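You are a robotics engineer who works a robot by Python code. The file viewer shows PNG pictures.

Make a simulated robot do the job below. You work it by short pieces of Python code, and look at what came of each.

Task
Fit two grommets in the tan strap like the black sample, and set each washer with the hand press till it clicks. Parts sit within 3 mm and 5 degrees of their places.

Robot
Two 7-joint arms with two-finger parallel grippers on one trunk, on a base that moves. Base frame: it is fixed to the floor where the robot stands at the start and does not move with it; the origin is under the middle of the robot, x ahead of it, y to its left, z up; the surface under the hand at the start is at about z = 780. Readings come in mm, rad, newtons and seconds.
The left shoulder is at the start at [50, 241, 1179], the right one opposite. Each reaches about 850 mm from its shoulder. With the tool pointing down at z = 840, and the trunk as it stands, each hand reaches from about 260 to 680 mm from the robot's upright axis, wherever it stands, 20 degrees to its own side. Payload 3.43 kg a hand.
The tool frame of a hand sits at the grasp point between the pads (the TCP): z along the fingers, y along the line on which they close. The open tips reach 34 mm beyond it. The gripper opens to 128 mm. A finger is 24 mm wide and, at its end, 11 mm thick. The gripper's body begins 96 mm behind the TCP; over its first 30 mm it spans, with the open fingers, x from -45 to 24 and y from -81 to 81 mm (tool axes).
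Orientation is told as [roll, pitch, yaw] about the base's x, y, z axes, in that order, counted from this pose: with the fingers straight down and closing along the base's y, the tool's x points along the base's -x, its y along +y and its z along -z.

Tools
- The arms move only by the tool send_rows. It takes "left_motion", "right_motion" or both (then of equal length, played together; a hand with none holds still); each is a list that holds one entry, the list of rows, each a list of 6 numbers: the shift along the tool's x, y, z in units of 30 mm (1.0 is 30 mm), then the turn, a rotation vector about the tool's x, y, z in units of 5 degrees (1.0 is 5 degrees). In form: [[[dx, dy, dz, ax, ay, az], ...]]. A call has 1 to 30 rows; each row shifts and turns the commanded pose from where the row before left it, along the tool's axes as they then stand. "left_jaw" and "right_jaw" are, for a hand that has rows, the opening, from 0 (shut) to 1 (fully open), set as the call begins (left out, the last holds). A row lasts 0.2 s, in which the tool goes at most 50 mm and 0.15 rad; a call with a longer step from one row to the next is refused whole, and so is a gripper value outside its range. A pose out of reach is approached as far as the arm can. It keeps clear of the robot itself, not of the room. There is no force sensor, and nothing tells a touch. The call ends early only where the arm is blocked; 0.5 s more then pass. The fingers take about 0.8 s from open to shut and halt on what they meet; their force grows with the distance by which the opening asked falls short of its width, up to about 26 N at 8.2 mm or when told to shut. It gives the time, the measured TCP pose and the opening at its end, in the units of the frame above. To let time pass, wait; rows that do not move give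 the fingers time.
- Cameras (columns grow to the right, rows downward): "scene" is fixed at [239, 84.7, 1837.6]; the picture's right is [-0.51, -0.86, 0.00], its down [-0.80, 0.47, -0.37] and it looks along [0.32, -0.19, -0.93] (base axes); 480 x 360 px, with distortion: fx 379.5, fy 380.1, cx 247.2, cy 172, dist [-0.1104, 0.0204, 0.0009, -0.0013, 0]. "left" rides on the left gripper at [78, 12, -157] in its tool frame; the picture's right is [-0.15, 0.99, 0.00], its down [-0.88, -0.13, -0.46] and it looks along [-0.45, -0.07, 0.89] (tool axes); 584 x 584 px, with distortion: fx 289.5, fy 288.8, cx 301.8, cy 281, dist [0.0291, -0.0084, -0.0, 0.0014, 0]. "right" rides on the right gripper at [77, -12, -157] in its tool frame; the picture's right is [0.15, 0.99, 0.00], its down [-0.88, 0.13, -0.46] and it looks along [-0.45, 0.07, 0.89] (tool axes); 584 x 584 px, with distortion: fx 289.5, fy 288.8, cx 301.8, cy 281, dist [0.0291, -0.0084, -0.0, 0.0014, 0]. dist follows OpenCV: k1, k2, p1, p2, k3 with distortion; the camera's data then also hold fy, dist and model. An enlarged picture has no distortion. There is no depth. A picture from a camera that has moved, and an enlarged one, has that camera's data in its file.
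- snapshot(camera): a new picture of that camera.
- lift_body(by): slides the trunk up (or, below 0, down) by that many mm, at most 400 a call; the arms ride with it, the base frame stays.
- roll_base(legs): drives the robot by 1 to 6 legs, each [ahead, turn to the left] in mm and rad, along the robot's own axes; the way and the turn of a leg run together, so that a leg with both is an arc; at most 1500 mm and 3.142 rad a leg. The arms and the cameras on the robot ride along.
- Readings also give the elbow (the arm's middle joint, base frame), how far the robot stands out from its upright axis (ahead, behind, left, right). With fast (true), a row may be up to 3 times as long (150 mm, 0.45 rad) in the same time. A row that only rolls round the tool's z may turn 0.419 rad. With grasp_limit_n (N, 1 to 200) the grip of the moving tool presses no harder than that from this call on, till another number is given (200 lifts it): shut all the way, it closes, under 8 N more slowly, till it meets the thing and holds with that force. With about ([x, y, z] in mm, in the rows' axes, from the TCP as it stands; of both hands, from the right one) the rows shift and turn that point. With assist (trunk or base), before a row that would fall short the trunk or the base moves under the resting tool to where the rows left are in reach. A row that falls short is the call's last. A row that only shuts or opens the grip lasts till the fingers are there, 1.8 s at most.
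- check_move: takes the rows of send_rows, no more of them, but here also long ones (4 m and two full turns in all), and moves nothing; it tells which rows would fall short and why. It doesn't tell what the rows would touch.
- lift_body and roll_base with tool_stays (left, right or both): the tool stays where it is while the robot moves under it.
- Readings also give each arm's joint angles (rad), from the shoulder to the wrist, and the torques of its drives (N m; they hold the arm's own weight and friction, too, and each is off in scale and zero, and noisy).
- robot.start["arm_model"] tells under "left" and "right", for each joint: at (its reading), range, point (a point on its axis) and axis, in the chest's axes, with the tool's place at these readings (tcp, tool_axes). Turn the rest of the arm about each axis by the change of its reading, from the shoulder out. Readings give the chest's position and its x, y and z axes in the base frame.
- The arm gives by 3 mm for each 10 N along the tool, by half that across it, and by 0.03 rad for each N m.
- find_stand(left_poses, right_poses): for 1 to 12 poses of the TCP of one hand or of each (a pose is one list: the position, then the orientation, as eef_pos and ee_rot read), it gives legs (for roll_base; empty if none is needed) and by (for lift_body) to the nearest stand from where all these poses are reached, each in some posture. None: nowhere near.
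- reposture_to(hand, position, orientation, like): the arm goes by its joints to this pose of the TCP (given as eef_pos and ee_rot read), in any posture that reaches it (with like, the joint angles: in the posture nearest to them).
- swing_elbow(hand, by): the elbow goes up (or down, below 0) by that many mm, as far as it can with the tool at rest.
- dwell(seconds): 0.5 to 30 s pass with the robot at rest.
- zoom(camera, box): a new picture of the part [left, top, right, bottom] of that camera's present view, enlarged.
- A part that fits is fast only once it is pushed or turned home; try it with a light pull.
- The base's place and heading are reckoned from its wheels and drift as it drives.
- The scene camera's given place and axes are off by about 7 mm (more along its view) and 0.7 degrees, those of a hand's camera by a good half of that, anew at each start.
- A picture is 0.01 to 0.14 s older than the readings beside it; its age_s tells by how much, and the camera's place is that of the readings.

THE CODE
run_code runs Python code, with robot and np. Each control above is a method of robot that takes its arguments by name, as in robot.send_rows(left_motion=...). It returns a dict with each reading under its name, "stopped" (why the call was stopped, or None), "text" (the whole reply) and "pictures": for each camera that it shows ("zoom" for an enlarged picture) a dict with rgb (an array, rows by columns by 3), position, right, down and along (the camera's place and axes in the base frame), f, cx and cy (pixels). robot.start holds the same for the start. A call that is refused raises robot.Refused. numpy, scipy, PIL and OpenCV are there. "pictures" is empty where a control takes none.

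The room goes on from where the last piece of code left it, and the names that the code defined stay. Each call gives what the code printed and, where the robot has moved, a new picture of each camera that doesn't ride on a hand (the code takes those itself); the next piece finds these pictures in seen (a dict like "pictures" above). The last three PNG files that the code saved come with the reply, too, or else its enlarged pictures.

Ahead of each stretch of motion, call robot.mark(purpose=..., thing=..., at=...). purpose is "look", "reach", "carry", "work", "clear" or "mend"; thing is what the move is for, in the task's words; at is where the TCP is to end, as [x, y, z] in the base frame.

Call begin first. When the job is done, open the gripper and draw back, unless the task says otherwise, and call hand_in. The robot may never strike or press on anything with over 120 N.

Request:
begin()

```text
The code runs in /workdir/runs/start0.
clock: 0.0
left_eef_pos: [498.8, 207.7, 1060.5]
left_ee_rot: [-0.001, 0.0, 0.001]
left_grip_width: 128.1
left_joint angles: [1.773, 0.684, -1.491, 1.548, -1.415, 1.782, -2.255]
left_joint torques: [17.81, -1.14, 5.94, -1.06, 0.11, 0.03, -0.08]
left_elbow: [295.1, 423.5, 1230.2]
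right_eef_pos: [401.8, -182.4, 1111.5]
right_ee_rot: [0.0, 0.0, -0.001]
right_grip_width: 128.2
right_joint angles: [1.796, 0.742, -1.293, 1.873, -1.267, 1.923, -1.932]
right_joint torques: [10.45, -0.02, 6.04, -1.43, 0.11, 0.15, -0.09]
right_elbow: [282.2, -433.5, 1236.0]
trunk travel left (down, up): [-350.0, 51.0]
robot x, y, heading: [-0.4, 0.2, -0.001]
stands out: [546.0, 280.0, 486.0, 503.0]
chest position: [-0.0, -0.8, 1178.3]
chest axes: [[1.0, 0.0, 0.0], [0.0, 1.0, 0.0], [0.0, 0.0, 1.0]]
at 0 s; pictures: scene
```

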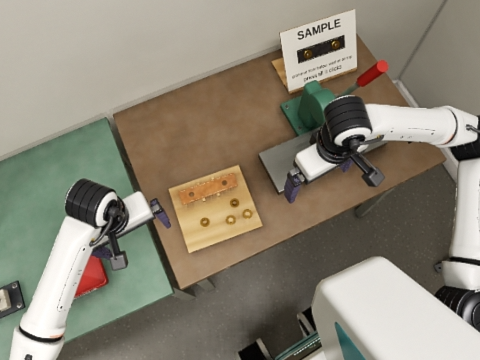

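```python
from PIL import Image
import cv2, json
def save(p,name):
    Image.fromarray(np.asarray(p['rgb']).astype(np.uint8)).save(name)
def info(p):
    return {k:(v if k!='rgb' else v.shape) for k,v in p.items()}
print(robot.start.keys())
print(info(robot.start['pictures']['scene']))
print(robot.start['arm_model'])
z1=robot.zoom(camera='scene',box=[160,150,280,260]);print(z1['text'])
z2=robot.zoom(camera='scene',box=[265,5,375,105])
z3=robot.zoom(camera='scene',box=[240,50,400,210])
save(z1['pictures']['zoom'],'a.png');save(z2['pictures']['zoom'],'b.png');save(z3['pictures']['zoom'],'c.png')
print(info(z1['pictures']['zoom']))
```

```text
dict_keys(['stopped', 'text', 'clock', 'left_eef_pos', 'left_ee_rot', 'left_grip_width', 'left_joint angles', 'left_joint torques', 'left_elbow', 'right_eef_pos', 'right_ee_rot', 'right_grip_width', 'right_joint angles', 'right_joint torques', 'right_elbow', 'trunk travel left (down, up)', 'robot x, y, heading', 'stands out', 'chest position', 'chest axes', 'pictures', 'arm_model'])
{'position': array([ 239. ,   84.7, 1837.6]), 'right': array([-0.5058, -0.8627,  0.    ]), 'down': array([-0.8026,  0.4706, -0.3666]), 'along': array([ 0.3163, -0.1854, -0.9304]), 'f': 379.5, 'cx': 247.2, 'cy': 172.0, 'fy': 380.1, 'dist': array([-0.1104,  0.0204,  0.0009, -0.0013,  0.    ]), 'model': 'radial', 'age_s': 0.066, 'rgb': (360, 480, 3)}
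{'left': {'at': [1.77413, 0.68452, -1.49051, 1.54741, -1.41476, 1.78163, -2.25514], 'range': [[-1.15192, 2.96706], [-0.40143, 2.56563], [-2.56563, 2.56563], [0.03491, 2.51327], [-2.86234, 2.86234], [-2.00713, 2.00713], [-3.00197, 3.00197]], 'point': [[50.0, 176.8, 0.0], [50.0, 241.2, 0.0], [120.6, 300.0, 14.5], [297.2, 421.7, 52.6], [371.5, 362.0, 75.7], [497.7, 207.5, 118.5], [497.7, 207.5, 63.5]], 'axis': [[0.0, -1.0, 0.0], [-0.2019, 0.0, 0.9794], [-0.7588, -0.6323, -0.1564], [0.251, -0.0622, -0.966], [-0.6187, 0.7572, -0.2095], [0.7744, 0.6326, -0.0004], [0.0002, 0.0004, 1.0]], 'slides': [False, False, False, False, False, False, False], 'tcp': [497.7, 207.5, -117.5], 'tool_axes': [[-1.0, -0.0006, 0.0002], [-0.0006, 1.0, -0.0004], [-0.0002, -0.0004, -1.0]]}, 'right': {'at': [1.79577, 0.74211, -1.29311, 1.87221, -1.26798, 1.92248, -1.93225], 'range': [[-1.15192, 2.96706], [-0.40143, 2.56563], [-2.56563, 2.56563], [0.03491, 2.51327], [-2.86234, 2.86234], [-2.00713, 2.00713], [-3.00197, 3.00197]], 'point': [[50.0, -176.7, 0.0], [50.0, -241.1, 0.0], [116.8, -304.0, 15.3], [284.2, -436.5, 59.2], [333.3, -361.0, 97.9], [401.3, -181.9, 168.3], [401.3, -181.9, 113.3]], 'axis': [[0.0, -1.0, 0.0], [0.2231, 0.0, -0.9748], [0.7185, -0.6759, 0.1644], [-0.3951, -0.202, 0.8961], [0.3334, 0.8775, 0.3448], [-0.9349, 0.355, 0.0006], [-0.0005, 0.0005, -1.0]], 'slides': [False, False, False, False, False, False, False], 'tcp': [401.2, -181.8, -67.7], 'tool_axes': [[-1.0, 0.0014, 0.0005], [0.0014, 1.0, 0.0005], [-0.0005, 0.0005, -1.0]]}}
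3.23 times; it has an f, cx and cy of its own
{'position': array([ 239. ,   84.7, 1837.6]), 'right': array([-0.5058, -0.8627,  0.    ]), 'down': array([-0.8026,  0.4706, -0.3666]), 'along': array([ 0.3163, -0.1854, -0.9304]), 'f': 1226.6, 'cx': 328.9, 'cy': 71.4, 'age_s': 0.066, 'rgb': (358, 480, 3)}
at 0 s; pictures: a.png, b.png, c.png
```

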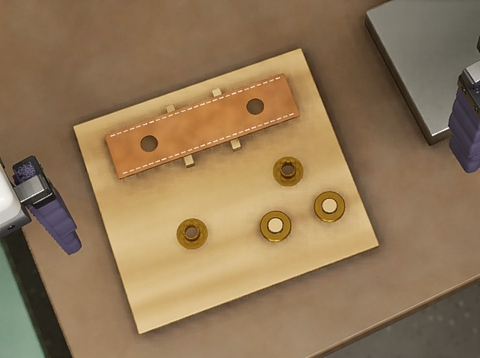

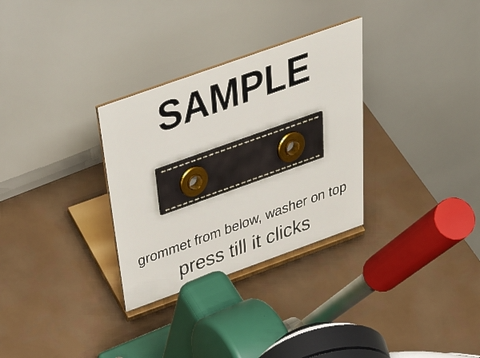

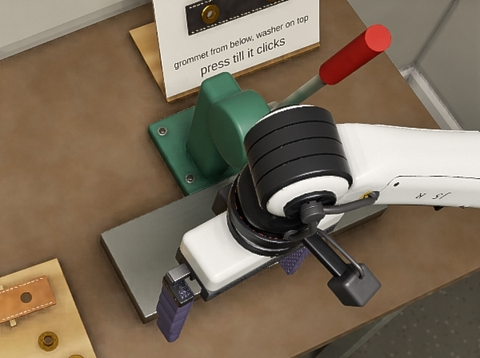

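```python
L0=robot.snapshot(camera='left')['pictures']['left'];R0=robot.snapshot(camera='right')['pictures']['right']
save(L0,'a.png');save(R0,'b.png');print(info(L0));print(info(R0))
S0=robot.start['pictures']['scene']
```

```text
{'position': array([ 420.9,  219.3, 1217.5]), 'right': array([1.466e-01, 9.892e-01, 2.000e-04]), 'down': array([ 0.8806, -0.1305,  0.4556]), 'along': array([ 0.4507, -0.0666, -0.8902]), 'f': 289.5, 'cx': 301.8, 'cy': 281.0, 'fy': 288.8, 'dist': array([ 0.0291, -0.0084, -0.    ,  0.0014,  0.    ]), 'model': 'radial', 'age_s': 0.036, 'rgb': (584, 584, 3)}
{'position': array([ 325. , -194. , 1266.5]), 'right': array([-1.459e-01,  9.893e-01,  4.000e-04]), 'down': array([0.8807, 0.1297, 0.4555]), 'along': array([ 0.4506,  0.0667, -0.8902]), 'f': 289.5, 'cx': 301.8, 'cy': 281.0, 'fy': 288.8, 'dist': array([ 0.0291, -0.0084, -0.    ,  0.0014,  0.    ]), 'model': 'radial', 'age_s': 0.055, 'rgb': (584, 584, 3)}
at 0 s; pictures: a.png, b.png
```

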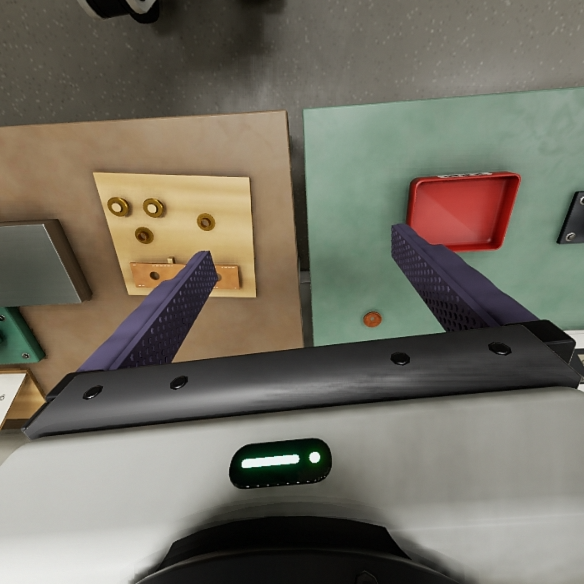

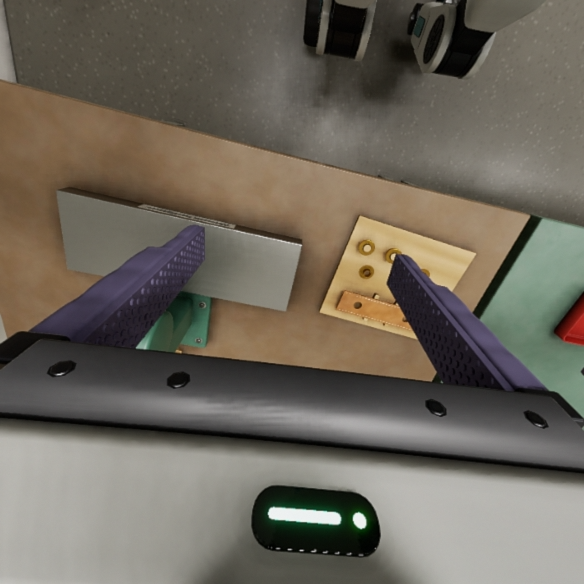

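```python
zl=robot.zoom(camera='left',box=[85,160,265,310])['pictures']['zoom']
zr=robot.zoom(camera='right',box=[40,150,320,380])['pictures']['zoom']
zr2=robot.zoom(camera='right',box=[310,200,470,350])['pictures']['zoom']
save(zl,'a.png');save(zr,'b.png');save(zr2,'c.png');print(info(zl))
```

```text
{'position': array([ 420.9,  219.3, 1217.5]), 'right': array([1.466e-01, 9.892e-01, 2.000e-04]), 'down': array([ 0.8806, -0.1305,  0.4556]), 'along': array([ 0.4507, -0.0666, -0.8902]), 'f': 950.6, 'cx': 704.5, 'cy': 442.3, 'age_s': 0.036, 'rgb': (584, 584, 3)}
at 0 s; pictures: a.png, b.png, c.png
```

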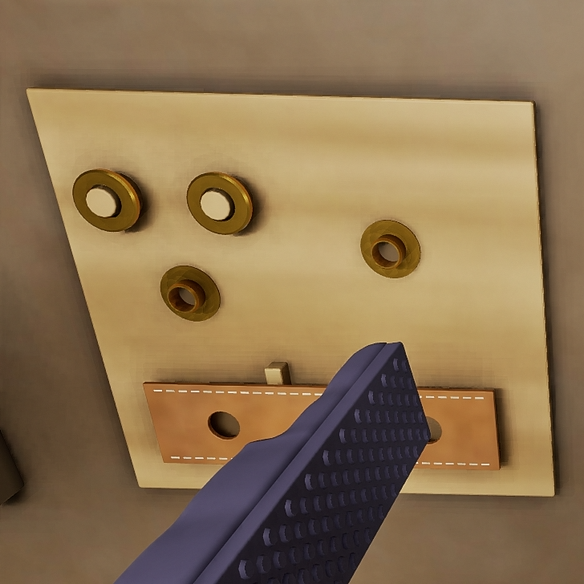

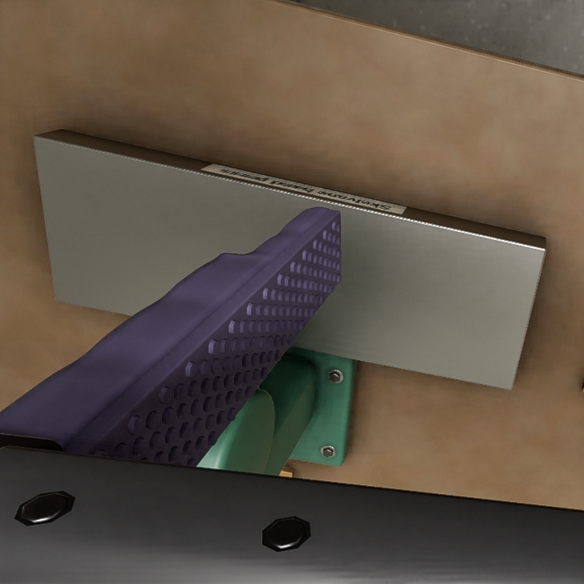

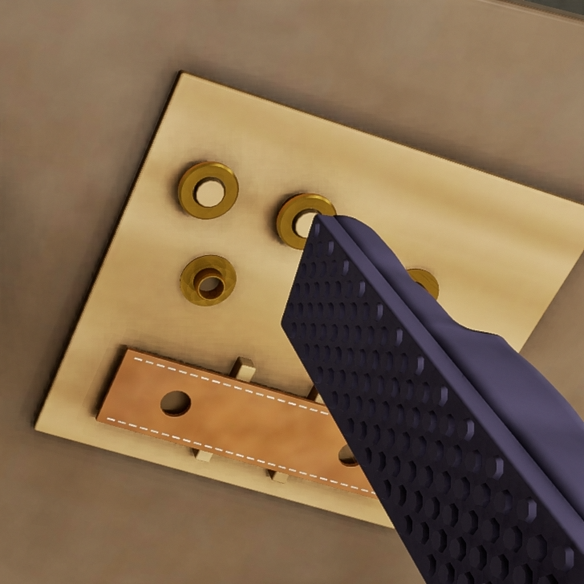

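```python
zl1=robot.zoom(camera='left',box=[95,180,185,270])['pictures']['zoom']
zs1=robot.zoom(camera='scene',box=[175,165,255,225])['pictures']['zoom']
zs2=robot.zoom(camera='scene',box=[290,25,360,80])['pictures']['zoom']
save(zl1,'a.png');save(zs1,'b.png');save(zs2,'c.png');print(info(zl1),info(zs1),info(zs2))
```

```text
{'position': array([ 420.9,  219.3, 1217.5]), 'right': array([1.466e-01, 9.892e-01, 2.000e-04]), 'down': array([ 0.8806, -0.1305,  0.4556]), 'along': array([ 0.4507, -0.0666, -0.8902]), 'f': 1885.6, 'cx': 1337.1, 'cy': 654.9, 'age_s': 0.036, 'rgb': (584, 584, 3)} {'position': array([ 239. ,   84.7, 1837.6]), 'right': array([-0.5058, -0.8627,  0.    ]), 'down': array([-0.8026,  0.4706, -0.3666]), 'along': array([ 0.3163, -0.1854, -0.9304]), 'f': 2258.2, 'cx': 432.5, 'cy': 41.8, 'age_s': 0.066, 'rgb': (358, 480, 3)} {'position': array([ 239. ,   84.7, 1837.6]), 'right': array([-0.5058, -0.8627,  0.    ]), 'down': array([-0.8026,  0.4706, -0.3666]), 'along': array([ 0.3163, -0.1854, -0.9304]), 'f': 2328.1, 'cx': -249.2, 'cy': 926.6, 'age_s': 0.066, 'rgb': (358, 480, 3)}
at 0 s; pictures: a.png, b.png, c.png
```

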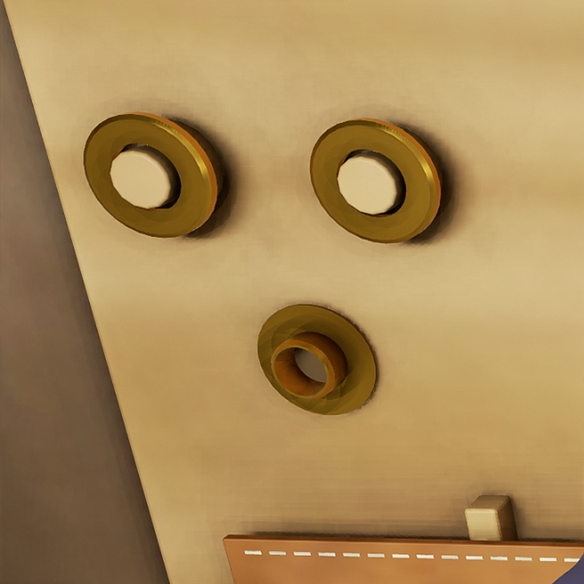

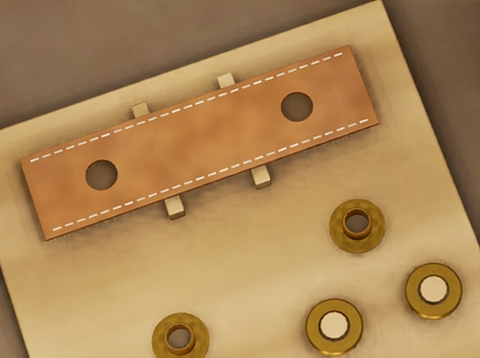

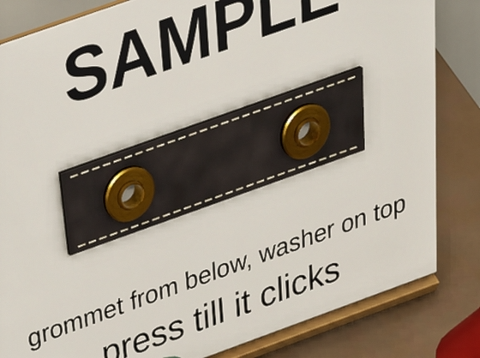

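```python
from scipy.spatial.transform import Rotation as Rot
np.set_printoptions(precision=2,suppress=True,linewidth=160)
def KD(p):
    K=np.array([[p['f'],0,p['cx']],[0,p.get('fy',p['f']),p['cy']],[0,0,1.]])
    return K,np.asarray(p.get('dist',np.zeros(5)),float)
def Rc(p):
    R=np.array([p['right'],p['down'],p['along']]).T
    u,s,v=np.linalg.svd(R);return u@v
def ray(p,uv):
    K,D=KD(p);n=cv2.undistortPoints(np.array([[uv]],float),K,D)[0,0]
    d=Rc(p)@np.array([n[0],n[1],1]);return np.array(p['position'],float),d/np.linalg.norm(d)
def onz(p,uv,z):
    o,d=ray(p,uv);return o+d*(z-o[2])/d[2]
def proj(p,X):
    K,D=KD(p);X=np.atleast_2d(np.array(X,float));Y=(X-p['position'])@Rc(p)
    return cv2.projectPoints(Y,np.zeros(3),np.zeros(3),K,D)[0][:,0]
def tri(*obs):
    A=np.zeros((3,3));b=np.zeros(3);rs=[ray(p,uv) for p,uv in obs]
    for o,d in rs:
        M=np.eye(3)-np.outer(d,d);A+=M;b+=M@o
    X=np.linalg.solve(A,b)
    return X,np.array([np.linalg.norm(np.cross(X-o,d)) for o,d in rs])
zs=z1['pictures']['zoom'];zs3=z3['pictures']['zoom'];zs2a=z2['pictures']['zoom']
print('washer1',tri((zl,(100.5,202)),(zr2,(209.5,193))),tri((zl,(100.5,202)),(zr2,(209.5,193)),(zs,(329.5,205.5))))
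print('washer2',tri((zl,(214.5,204.5)),(zs,(275.5,226))))
print('grom1 top',tri((zl,(184.5,297.5)),(zr2,(209.5,287))),tri((zl,(184.5,297.5)),(zr2,(209.5,287)),(zs,(287.5,169.5))))
print('grom2 top',tri((zl,(387,252)),(zs,(191.5,231.5))))
print('hole',tri((zl,(223.5,425)),(zr2,(175.5,403))),tri((zl,(223.5,425)),(zr2,(175.5,403)),(zs,(255,106))))
print('board c',tri((zl,(27,89)),(zr2,(182,71))),tri((zl,(138,486)),(zr2,(35,428))))
print('strap c',tri((zl,(143.5,383)),(zr2,(128,348))),tri((zl,(162,461)),(zr2,(97,419))))
print('bed',tri((L0,(43,223)),(zr,(546,249))),tri((L0,(80,303)),(zr,(513,388))),tri((zs3,(100,235)),(zr,(513,388))))
```

```text
washer1 (array([480.  , -57.59, 798.7 ]), array([2.94, 2.94])) (array([481.06, -58.11, 798.94]), array([4.12, 1.79, 2.39]))
washer2 (array([488.53,  -8.96, 797.74]), array([2.93, 2.93]))
grom1 top (array([529.62, -43.31, 791.18]), array([3.69, 3.69])) (array([530.57, -43.8 , 791.2 ]), array([4.66, 2.74, 2.  ]))
grom2 top (array([523.43,  55.77, 786.82]), array([3.53, 3.53]))
hole (array([593.53, -46.47, 797.44]), array([3.88, 3.88])) (array([594.98, -47.12, 797.13]), array([5.12, 2.73, 2.55]))
board c (array([430.91, -79.44, 780.8 ]), array([2.26, 2.26])) (array([ 626.85, -113.02,  784.28]), array([4.35, 4.35]))
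strap c (array([566.54, -77.05, 796.01]), array([3.63, 3.63])) (array([608.35, -84.54, 797.88]), array([4.14, 4.14]))
bed (array([ 487.18, -168.15,  803.43]), array([4.12, 4.12])) (array([ 619.1 , -178.6 ,  807.67]), array([3.56, 3.56])) (array([ 622.24, -178.59,  808.19]), array([0.78, 0.78]))
at 0 s; pictures: none, as the robot has not moved
```

```python
for uv in [(34,137),(56,300),(546,249),(513,388)]: print(onz(zr,uv,806))
for z in (900,1000,1050,1100): print(z,'handle top',onz(zs3,(378,38),z),'hub',onz(zs3,(245,105),z))
Rz0=np.diag([-1.,1,-1])
def RR(rpy,deg=False): return Rot.from_euler('xyz',rpy,degrees=deg).as_matrix()@Rz0
def rpy(R): return Rot.from_matrix(R@Rz0.T).as_euler('xyz')
def D(r,p,y): return RR([r,p,y],True)
last=robot.start
def meas(h,r=None):
    r=r or last
    return np.array(r[h+'_eef_pos'],float),RR(r[h+'_ee_rot'])
cmd={h:meas(h) for h in('left','right')}
from scipy.interpolate import CubicSpline, PchipInterpolator
def plan(h,wps,v=150,w=35,n=None,start=None,ease=True):
    # wps: list of (pos,R); smooth path; v mm/s, w deg/s (mean)
    p0,R0=start or cmd[h]
    P=[p0]+[np.array(a,float) for a,b in wps];Rs=[R0]+[b for a,b in wps]
    seg=[max(np.linalg.norm(P[i+1]-P[i])/v,np.degrees(Rot.from_matrix(Rs[i].T@Rs[i+1]).magnitude())/w,1e-3) for i in range(len(wps))]
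    T=np.r_[0,np.cumsum(seg)]
    rv=[Rot.from_matrix(R0.T@R).as_rotvec() for R in Rs]
    fp=PchipInterpolator(T,np.array(P));fr=PchipInterpolator(T,np.array(rv))
    n=n or int(min(30,max(2,np.ceil(T[-1]/0.2))))
    u=np.arange(1,n+1)/n
    s=(0.5*u+0.5*(0.5-0.5*np.cos(np.pi*u))) if ease else u
    poses=[(fp(t*T[-1]),R0@Rot.from_rotvec(fr(t*T[-1])).as_matrix()) for t in s]
    return torows((p0,R0),poses),poses
def torows(st,poses):
    p,R=st;rows=[]
    for q,Q in poses:
        rows.append([float(x) for x in np.r_[R.T@(q-p)/30,np.degrees(Rot.from_matrix(R.T@Q).as_rotvec())/5]]);p,R=q,Q
    return rows
def report(h):
    p,R=meas(h);print(h,'t',last['clock'],'pos',p,'rpy',np.degrees(rpy(R)),'err',p-cmd[h][0],np.degrees(Rot.from_matrix(R@cmd[h][1].T).as_rotvec()),'grip',last[h+'_grip_width'],'stopped',last['stopped'])
    print('   q',last[h+'_joint angles'],'tau',last[h+'_joint torques'],'elbow',last[h+'_elbow'],'chest',last['chest position'])
def go(h,wps,jaw=None,v=150,w=35,n=None,ease=True,**kw):
    global last
    rows,poses=plan(h,wps,v,w,n,ease=ease)
    a={h+'_motion':[rows]}
    if jaw is not None:a[h+'_jaw']=float(jaw)/128
    last=robot.send_rows(**a,**kw);cmd[h]=poses[-1];report(h)
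    if last['stopped']: print(last['text'])
    return last
def chk(h,wps,start=None,**k):
    rows,poses=plan(h,wps,start=start,**k);print(robot.check_move(**{h+'_motion':[rows]})['text'])
chk('right',[((430,-130,1000),D(0,-30,-5)),((515,-44,830),D(0,-30,-5))])
chk('right',[((430,-130,1000),D(0,-30,-5)),((520,-320,850),D(0,-45,-5))])
```

```text
[ 459.62 -551.53  806.  ]
[ 593.75 -563.73  806.  ]
[ 490.56 -169.02  806.  ]
[ 624.38 -179.    806.  ]
900 handle top [ 648.4  -636.65  900.  ] hub [ 652.08 -417.67  900.  ]
1000 handle top [ 604.74 -559.72 1000.  ] hub [ 608.02 -364.09 1000.  ]
1050 handle top [ 582.9  -521.25 1050.  ] hub [ 585.99 -337.3  1050.  ]
1100 handle top [ 561.07 -482.78 1100.  ] hub [ 563.96 -310.51 1100.  ]
every row is in reach
every row is in reach
at 0 s; pictures: scene
```

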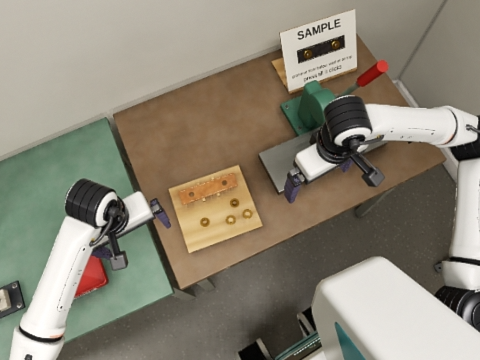

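```python
robot.mark(purpose='reach',thing='first grommet',at=[450,-120,940])
go('right',[((450,-120,940),D(0,-30,-5))],jaw=44,v=130)
R1=robot.snapshot(camera='right')['pictures']['right'];save(R1,'a.png');print(info(R1))
```

```text
right t 2.0 pos [ 450.5 -117.4  941.2] rpy [  0.06 -30.08  -4.87] err [0.5 2.6 1.2] [ 0.04 -0.08  0.16] grip 44.3 stopped None
   q [1.56, 0.627, -1.674, 2.196, -2.166, 1.541, -1.454] tau [9.93, 0.1, 6.15, 0.75, -0.52, 0.29, -0.04] elbow [313.7, -408.1, 1172.2] chest [-0.4, 0.2, 1175.7]
{'position': array([ 305. , -116.6, 1036.8]), 'right': array([-0.04,  1.  , -0.07]), 'down': array([0.54, 0.08, 0.84]), 'along': array([ 0.84, -0.  , -0.54]), 'f': 289.5, 'cx': 301.8, 'cy': 281.0, 'fy': 288.8, 'dist': array([ 0.03, -0.01, -0.  ,  0.  ,  0.  ]), 'model': 'radial', 'age_s': 0.038, 'rgb': (584, 584, 3)}
at 2 s; pictures: scene, a.png
```

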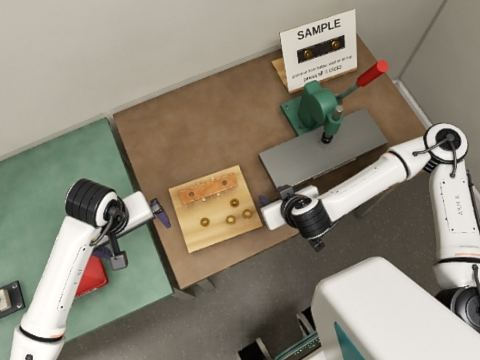

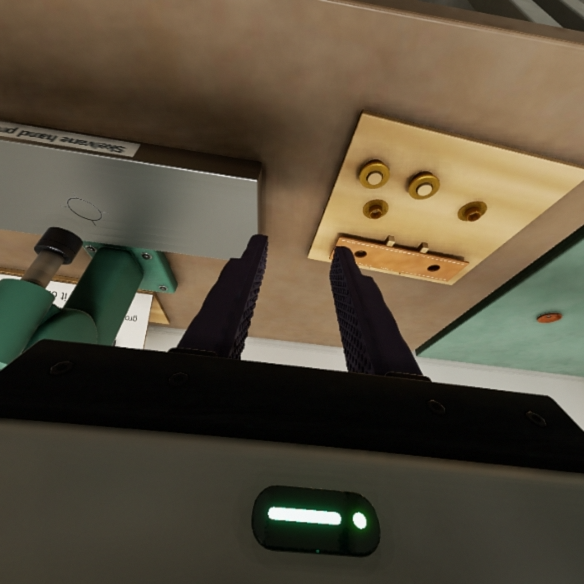

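```python
np.set_printoptions(precision=3,suppress=True,linewidth=160)
def Z(cam,box,name=None):
    p=robot.zoom(camera=cam,box=[int(b) for b in box])['pictures']['zoom']
    if name: save(p,name)
    return p
S1=seen['scene']
r1a=Z('right',[0,170,200,370],'a.png');s1a=Z('scene',[280,55,400,165],'b.png');r1b=Z('right',[325,145,495,315],'c.png')
```

```text
at 2 s; pictures: a.png, b.png, c.png
```

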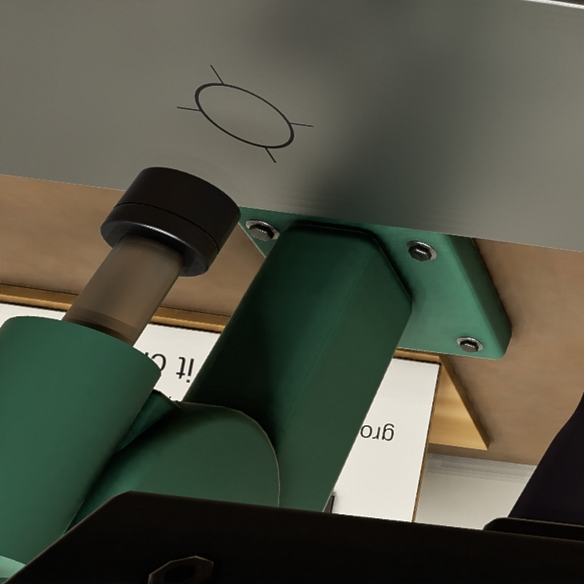

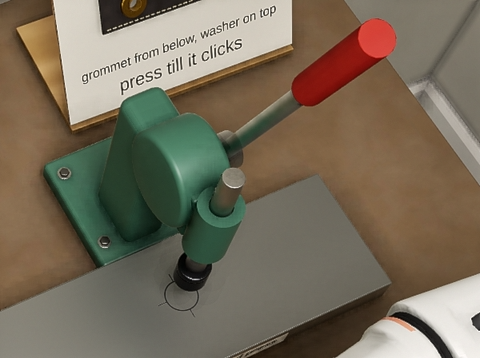

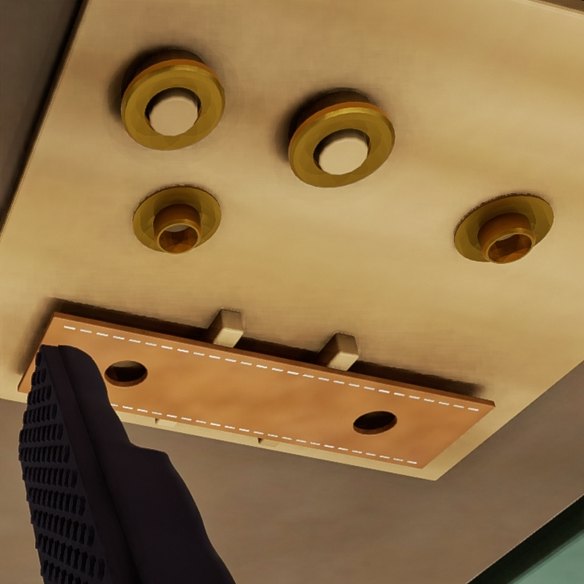

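```python
def Zc(cam,c,s=98,name=None):
    if cam=='scene':
        w,h=s,s*0.75
    else: w=h=s
    return Z(cam,[round(c[0]-w/2),round(c[1]-h/2),round(c[0]+w/2),round(c[1]+h/2)],name)
r1f=Zc('right',(300,255),120,'a.png')
r1ring=Zc('right',(75,228),98,'b.png')
s1l=Zc('scene',(355,88),80,'c.png')
s1ring=Zc('scene',(327,135),80)
r1p=Zc('right',(398,200),98); r1g=Zc('right',(445,235),98)
p,R=meas('right')
print(R.T@(R1['position']-p), R.T@Rc(R1))
p,R=meas('right',robot.start)
print(R.T@(R0['position']-p), R.T@Rc(R0))
print(tri((r1a,(245,115)),(s1a,(182,297))))
print(last['text'])
```

```text
[  77.593  -11.4   -155.434] [[ 0.146 -0.88  -0.452]
 [ 0.989  0.13   0.066]
 [ 0.001 -0.456  0.89 ]]
[  76.788  -11.677 -155.   ] [[ 0.147 -0.881 -0.451]
 [ 0.989  0.131  0.067]
 [-0.    -0.456  0.89 ]]
(array([ 543.598, -361.872,  812.467]), array([1.357, 1.357]))
clock: 2.0
left_eef_pos: [498.8, 207.5, 1060.5]
left_ee_rot: [-0.001, 0.0, 0.001]
left_grip_width: 128.1
left_joint angles: [1.778, 0.682, -1.489, 1.545, -1.412, 1.787, -2.257]
left_joint torques: [18.03, -0.78, 5.6, -1.06, 0.15, 0.01, -0.08]
left_elbow: [296.6, 420.8, 1230.1]
right_eef_pos: [450.5, -117.4, 941.2]
right_ee_rot: [0.001, -0.525, -0.085]
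right_grip_width: 44.3
right_joint angles: [1.56, 0.627, -1.674, 2.196, -2.166, 1.541, -1.454]
right_joint torques: [9.93, 0.1, 6.15, 0.75, -0.52, 0.29, -0.04]
right_elbow: [313.7, -408.1, 1172.2]
right joints allow a turn about the tool's z of: [4.887, -1.92]
trunk travel left (down, up): [-350.0, 51.0]
robot x, y, heading: [-0.4, 0.2, -0.001]
stands out: [546.0, 280.0, 486.0, 467.0]
chest position: [-0.4, 0.2, 1175.7]
chest axes: [[1.0, 0.0, 0.0], [0.0, 1.0, 0.0001], [0.0, -0.0001, 1.0]]
at 2 s; pictures: a.png, b.png, c.png
```

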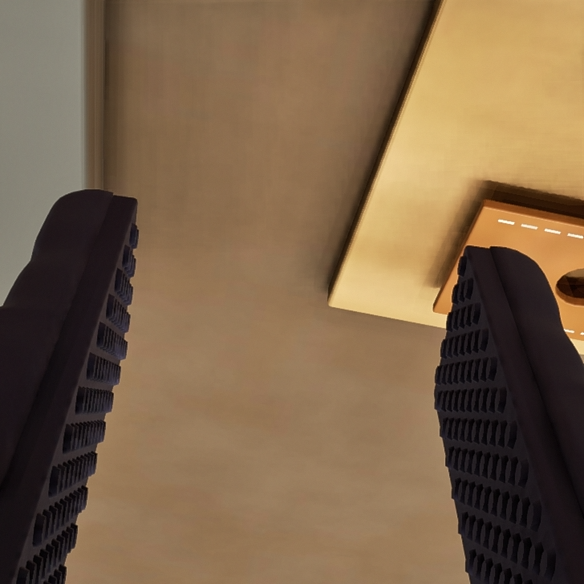

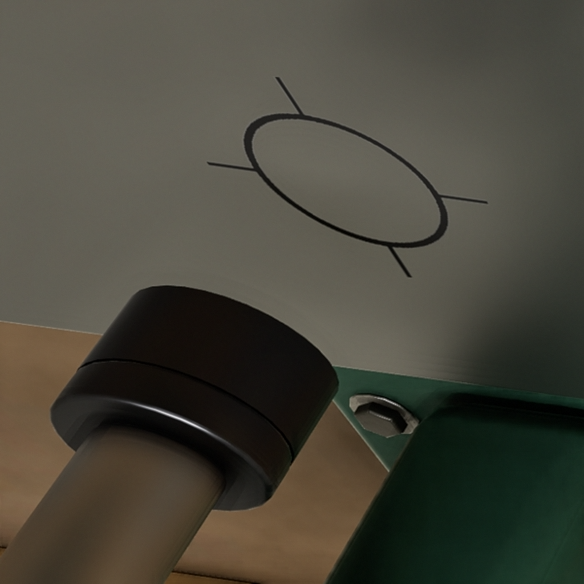

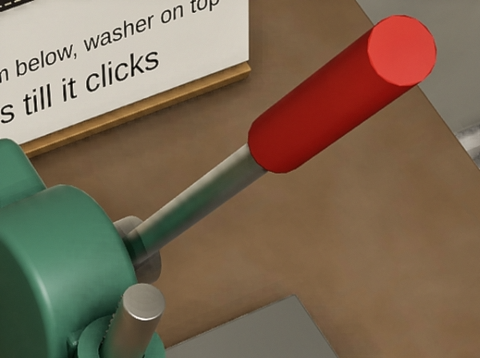

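```python
def show(p,pts=(),lines=(),name='a.png',scale=1):
    im=np.ascontiguousarray(np.asarray(p['rgb']).astype(np.uint8))
    if scale!=1: im=cv2.resize(im,None,fx=scale,fy=scale,interpolation=cv2.INTER_CUBIC)
    f=lambda uv:np.round(((uv+0.5)*scale-0.5)*16).astype(np.int32)
    for L in lines: cv2.polylines(im,[f(proj(p,L))],False,(0,255,255),1,cv2.LINE_AA,4)
    for X in pts: cv2.circle(im,tuple(int(a) for a in f(proj(p,X)[0])),32,(255,0,255),1,cv2.LINE_AA,4)
    if name: Image.fromarray(im).save(name)
    return im
def circ(c,r,n=48,R=np.eye(3)):
    a=np.linspace(0,2*np.pi,n+1);return np.array(c)+r*np.c_[np.cos(a),np.sin(a),0*a]@R.T
p0,Rr0=meas('right',robot.start);p1,Rr1=meas('right')
for s in(-1,1):
  for x in(12,-12):
    print(s,x,proj(zr if s<0 else zr2,p0+Rr0@[x,s*64.1,34]),proj(r1f,p1+Rr1@[x,s*22.15,34]))
print('tips tri', )
def intool(pic,p,R):
    q=dict(pic);q['position']=R.T@(pic['position']-p)
    for k in('right','down','along'):q[k]=R.T@pic[k]
    return q
for pic,pp,R,uv in[(zr,p0,Rr0,(340,211)),(zr,p0,Rr0,(341,281)),(zr2,p0,Rr0,(316,214)),(zr2,p0,Rr0,(281,322)),(r1f,p1,Rr1,(137,198)),(r1f,p1,Rr1,(466,246))]:
    print(onz(intool(pic,pp,R),uv,34))
C=np.array([543.6,-361.9,812.4])
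ls=[circ(C,18)]+[circ(C+[0,0,h],r) for h,r in[(60,17),(75,17),(110,22),(170,22)]]
show(r1a,lines=ls,name='a.png');show(s1a,lines=ls,name='b.png',scale=1.6)
```

```text
-1 12 [[351.674 212.181]] [[157.676 203.233]]
-1 -12 [[351.378 281.317]] [[141.419 357.199]]
1 12 [[314.824 213.015]] [[467.69  246.952]]
1 -12 [[279.699 323.96 ]] [[435.75  396.538]]
tips tri
[ 11.845 -67.758  34.   ]
[-12.393 -67.534  34.   ]
[11.839 64.379 34.   ]
[-11.534  64.234  34.   ]
[ 12.337 -25.09   34.   ]
[12.105 21.884 34.   ]
at 2 s; pictures: a.png, b.png
```

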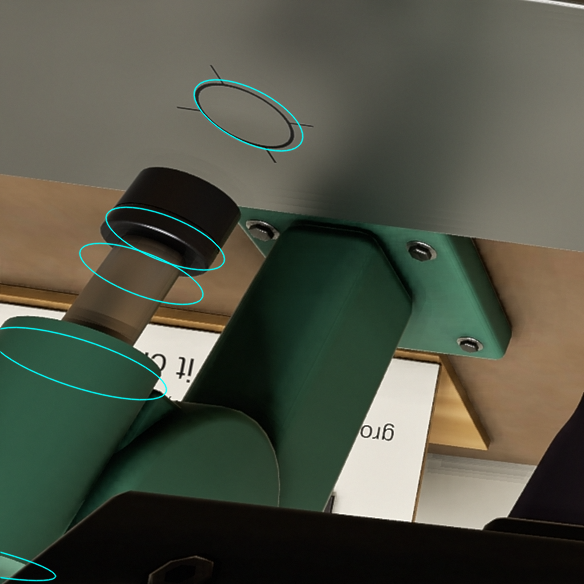

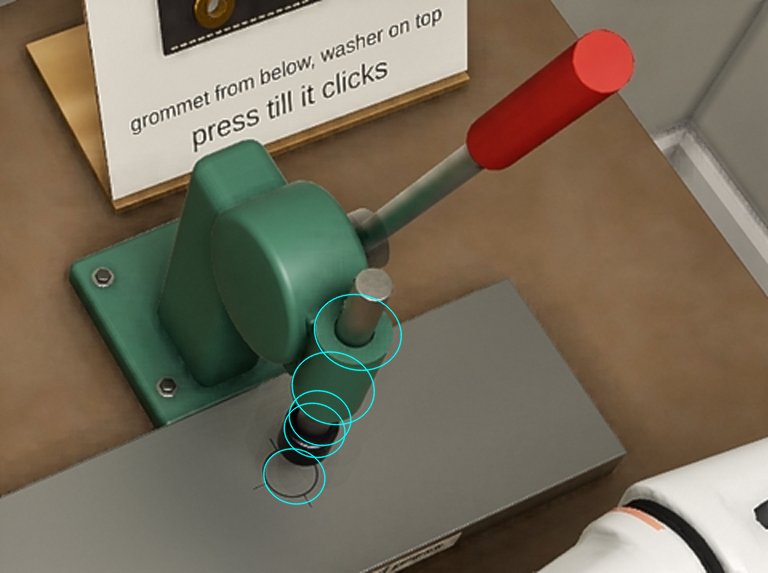

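```python
from scipy.optimize import least_squares
for p in(zl,zl1,L0):p['cam']='left'
for p in(zr,zr2,R0,R1,r1a,r1b,r1f,r1ring,r1p,r1g):p['cam']='right'
for p in(zs,zs1,zs2,zs3,s1a,s1l,s1ring,S0,S1):p['cam']='scene'
CAL={c:np.zeros(6) for c in('left','right','scene')}
def cor(p,cal=None):
    d=(cal or CAL)[p['cam']];R=Rc(p);q=dict(p)
    q['position']=np.array(p['position'])+R@d[:3];R=R@Rot.from_rotvec(np.radians(d[3:])).as_matrix()
    q['right'],q['down'],q['along']=R.T;return q
OBS={
'b1':[(zl,(27,89)),(zr2,(182,71)),(zs,(378,245))],
'b2':[(zl,(138,486)),(zr2,(35,428)),(zs,(301,48.5)),(r1f,(329,303))],
'b3':[(zl,(533,102)),(zs,(139,332))],
'b4':[(zl,(554,494)),(zs,(74,127)),(r1b,(437,479))],
's1':[(zl,(143.5,383)),(zr2,(128,348)),(zs1,(378,124)),(r1b,(55,315))],
's2':[(zl,(162,461)),(zr2,(97,419)),(zs1,(349,45)),(r1f,(433,312))],
's3':[(zl,(494,392)),(zs1,(46,239)),(r1b,(495,405))],
's4':[(zl,(499,469)),(zs1,(21,159)),(r1b,(422,468))],
'hA':[(zl,(223.5,425)),(zr2,(175.5,403)),(zs1,(297,106)),(r1b,(126,373.5))],
'hB':[(zs1,(101.5,174.5)),(r1b,(375,422.5))],
'w1':[(zl1,(140.5,179)),(zr2,(209.5,193)),(zs1,(433,289)),(r1b,(173.5,116))],
'w2':[(zl1,(366,185)),(zs1,(334,325)),(r1b,(343,155.5))],
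'g1':[(zl1,(301.5,370)),(zr2,(209.5,287)),(zs1,(357,221)),(r1b,(178,239))],
'g2':[(zl,(387,252)),(zs1,(180,336.5)),(r1b,(506,248))],
'ring':[(r1ring,(346,180)),(s1a,(182,297))],
'bedBL':[(zr,(513,388)),(zs3,(100,235))],
'bedFR':[(zr,(34,137)),(s1a,(391,283))],
'bedBR':[(zr,(56,300)),(s1a,(318,175))],
}
TIPS=[(zr,p0,Rr0,(340,211),(12,-1,64.1)),(zr,p0,Rr0,(341,281),(-12,-1,64.1)),(zr2,p0,Rr0,(316,214),(12,1,64.1)),(zr2,p0,Rr0,(281,322),(-12,1,64.1)),(r1f,p1,Rr1,(137,198),(12,-1,22.15)),(r1f,p1,Rr1,(466,246),(12,1,22.15))]
def BA():
    names=list(OBS);X0=np.array([tri(*[(cor(p),uv) for p,uv in OBS[n]])[0] for n in names])
    def unp(x): return {'left':x[:6],'right':x[6:12],'scene':x[12:18]},x[18],x[19:].reshape(-1,3)
    def res(x):
        cal,nub,X=unp(x);r=[];cache={}
        for n,P in zip(names,X):
            for p,uv in OBS[n]:
                if id(p) not in cache: cache[id(p)]=cor(p,cal)
                q=cache[id(p)];dist=np.linalg.norm(P-q['position'])
                r+=list((proj(q,P)[0]-uv)/np.hypot(1.2,0.3*q['f']/dist))
        for p,pp,R,uv,(a,s,w) in TIPS:
            q=cor(p,cal);r+=list((proj(q,pp+R@[a,s*(w+nub),34])[0]-uv)/(0.6*q['f']/200))
        r+=list(cal['left']/[2.5,2.5,2.5,.25,.25,.25])+list(cal['right']/[2.5,2.5,2.5,.25,.25,.25])+list(cal['scene']/[4,4,7,.4,.4,.4])
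        I={n:i for i,n in enumerate(names)}
        for grp in(['b1','b2','b3','b4'],['s1','s2','s3','s4','hA','hB'],['w1','w2'],['g1','g2'],['ring','bedBL','bedFR','bedBR']):
            z=np.array([X[I[g],2] for g in grp]);r+=list((z-z.mean())/0.15)
        return np.array(r)
    s=least_squares(res,np.r_[CAL['left'],CAL['right'],CAL['scene'],1.5,X0.ravel()],loss='soft_l1')
    cal,nub,X=unp(s.x);CAL.update(cal);print('rms',np.sqrt(np.mean(s.fun**2)),cal,nub)
    return dict(zip(names,X))
PT=BA()
for k,v in PT.items():print(k,v)
print('spacing',np.linalg.norm(PT['hA']-PT['hB']),'len',np.linalg.norm(PT['s1']-PT['s3']),np.linalg.norm(PT['s2']-PT['s4']),'w',np.linalg.norm(PT['s1']-PT['s2']),np.linalg.norm(PT['s3']-PT['s4']))
```

```text
rms 0.5098356728571427 {'left': array([ 0.451,  1.785, -4.261, -0.02 ,  0.08 , -0.465]), 'right': array([-0.023,  0.912,  3.541,  0.326,  0.446, -0.055]), 'scene': array([ 0.478, -0.269, -2.373, -0.194, -0.082, -0.552])} 0.8754821037612263
b1 [430.529 -78.16  788.082]
b2 [ 625.223 -110.387  788.109]
b3 [466.354 137.184 788.105]
b4 [660.257 105.415 788.126]
s1 [564.603 -75.028 801.306]
s2 [607.403 -82.508 801.37 ]
s3 [592.467  91.596 801.323]
s4 [634.674  84.238 801.359]
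hA [592.025 -44.774 801.338]
hB [608.215  53.982 801.342]
w1 [479.155 -56.551 803.584]
w2 [487.166  -7.394 803.603]
g1 [527.947 -42.209 797.438]
g2 [520.082  57.933 797.426]
ring [ 545.037 -359.391  810.6  ]
bedBL [ 618.076 -174.904  810.594]
bedFR [ 457.731 -540.389  810.596]
bedBR [ 588.355 -550.912  810.596]
spacing 100.07510995076395 len 168.93734763595737 168.9612272175806 w 43.44885300410089 42.84376060842923
at 2 s; pictures: none, as the robot has not moved
```

```python
RG=D(0,0,-50)
C=PT['ring'].copy();yawP=np.arctan2(*(PT['bedBR']-PT['bedFR'])[[1,0]]);print(np.degrees(yawP),np.degrees(np.arctan2(*(PT['bedBL']-PT['bedBR'])[[1,0]]))-90)
yawP=np.radians(-4.55);U=np.array([np.cos(yawP),np.sin(yawP),0]);V=np.array([-U[1],U[0],0]);EZ=np.array([0,0,1.])
def PF(u,v,h=0):return C+u*U+v*V+h*EZ
def toPF(X):return (np.array(X)-C)@np.array([U,V,EZ]).T
chk('right',[((528,-42,857),RG),((528,-42,825),RG),(PF(-42,80,100),RG),(PF(-42,80,37),RG),((520,58,900),RG),((520,58,825),RG)])
chk('right',[((528,-42,857),RG),((600,5,870),D(0,0,-99.5)),((600,5,831),D(0,0,-99.5))])
robot.mark(purpose='reach',thing='first grommet',at=[528,-42,825])
go('right',[((528,-42,857),RG)],jaw=36,v=110,w=35)
def snap(name=None,cam='right'):
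    p=robot.snapshot(camera=cam)['pictures'][cam];p['cam']=cam
    if cam!='scene':p['tcp']=meas(cam)
    if name:save(p,name)
    return p
def ZX(X,size=98,name=None,cam='right',full=None):
    full=full or snap(None,cam);uv=proj(cor(full),X)[0]
    W,H=(480,360) if cam=='scene' else (584,584);hw=size/2;hh=size*(0.375 if cam=='scene' else .5)
    uv=np.clip(uv,[hw,hh],[W-hw,H-hh])
    p=Zc(cam,uv,size,name);p['cam']=cam
    if cam!='scene':p['tcp']=meas(cam)
    return p
R2=snap('a.png');r2g=ZX(PT['g1'],98,'b.png',full=R2)
p,R=meas('right');print(R.T@(R2['position']-p))
```

```text
-4.606073002297849 -4.519358030687954
every row is in reach
right hand would fall short: row 17 (row 17: the arm would meet the robot's body; short by 12.0 mm and 0.0 rad; the last pose is in reach with the trunk moved by -50.0 mm; with assist the robot looks for a place from which the rows are in reach)
right t 4.3 pos [524.7 -41.3 855.1] rpy [  0.      0.115 -49.905] err [-3.3  0.7 -1.9] [0.088 0.074 0.095] grip 36.1 stopped None
   q [1.36, 0.208, -1.511, 1.223, -1.77, 1.513, -1.255] tau [14.27, -0.42, 6.39, 1.05, 0.15, 0.23, -0.11] elbow [351.6, -286.1, 1112.8] chest [-0.4, 0.4, 1175.7]
[  77.294  -10.225 -158.346]
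at 4 s; pictures: scene, a.png, b.png
```

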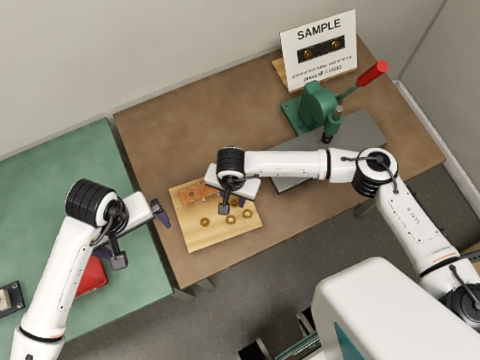

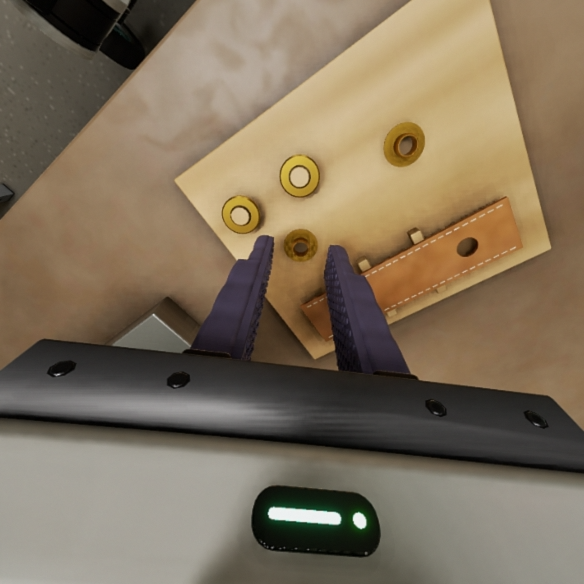

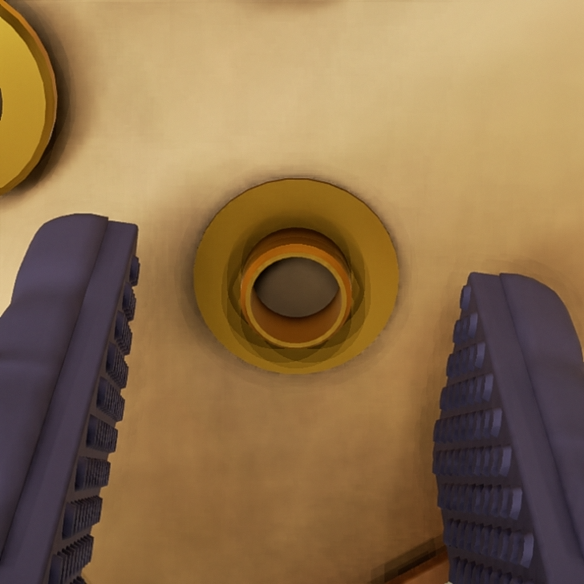

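```python
r=robot.snapshot(camera='right');print(r.keys());print(r['text']);print(r['pictures']['right']['position'],R2['position'],r2g['position'])
r=robot.check_move(right_motion=[[[0,0,0,0,0,0]]]);print(r)
print(cmd['right'][0]+cmd['right'][1]@[77,-12,-157])
```

```text
dict_keys(['stopped', 'text', 'taken', 'pictures'])
taken
[ 467.3   11.  1013.6] [ 467.3   11.  1013.6] [ 467.3   11.  1013.6]
{'stopped': None, 'text': 'every row is in reach', 'every row is in reach': '', 'pictures': {}}
[ 469.313    9.272 1014.   ]
at 4 s; pictures: scene
```

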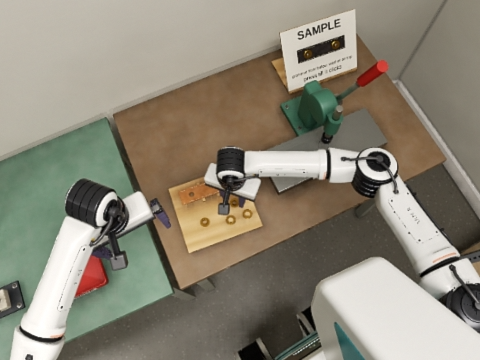

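```python
r2w1=ZX(PT['w1'],98,full=R2);r2w2=ZX(PT['w2'],98,full=R2);r2g2=ZX(PT['g2'],98,full=R2);r2hB=ZX((PT['hB']+PT['s3'])/2+[5,0,0],110,full=R2)
r2s1=ZX(PT['s2'],98,full=R2)
def tile(ims,name,cols=2):
    ims=[np.asarray(i['rgb'] if isinstance(i,dict) else i).astype(np.uint8) for i in ims]
    h=max(i.shape[0] for i in ims);w=max(i.shape[1] for i in ims);rows=(len(ims)+cols-1)//cols
    T=np.zeros((h*rows,w*cols,3),np.uint8)
    for k,i in enumerate(ims):T[k//cols*h:k//cols*h+i.shape[0],k%cols*w:k%cols*w+i.shape[1]]=i
    Image.fromarray(T).save(name)
allp=list(PT.values())
tile([show(cor(p),pts=allp,name=None) for p in(r2w1,r2w2,r2g2,r2g)],'a.png')
show(cor(r2hB),pts=allp,name='b.png');show(cor(r2s1),pts=allp,name='c.png')
```

```text
at 4 s; pictures: a.png, b.png, c.png
```

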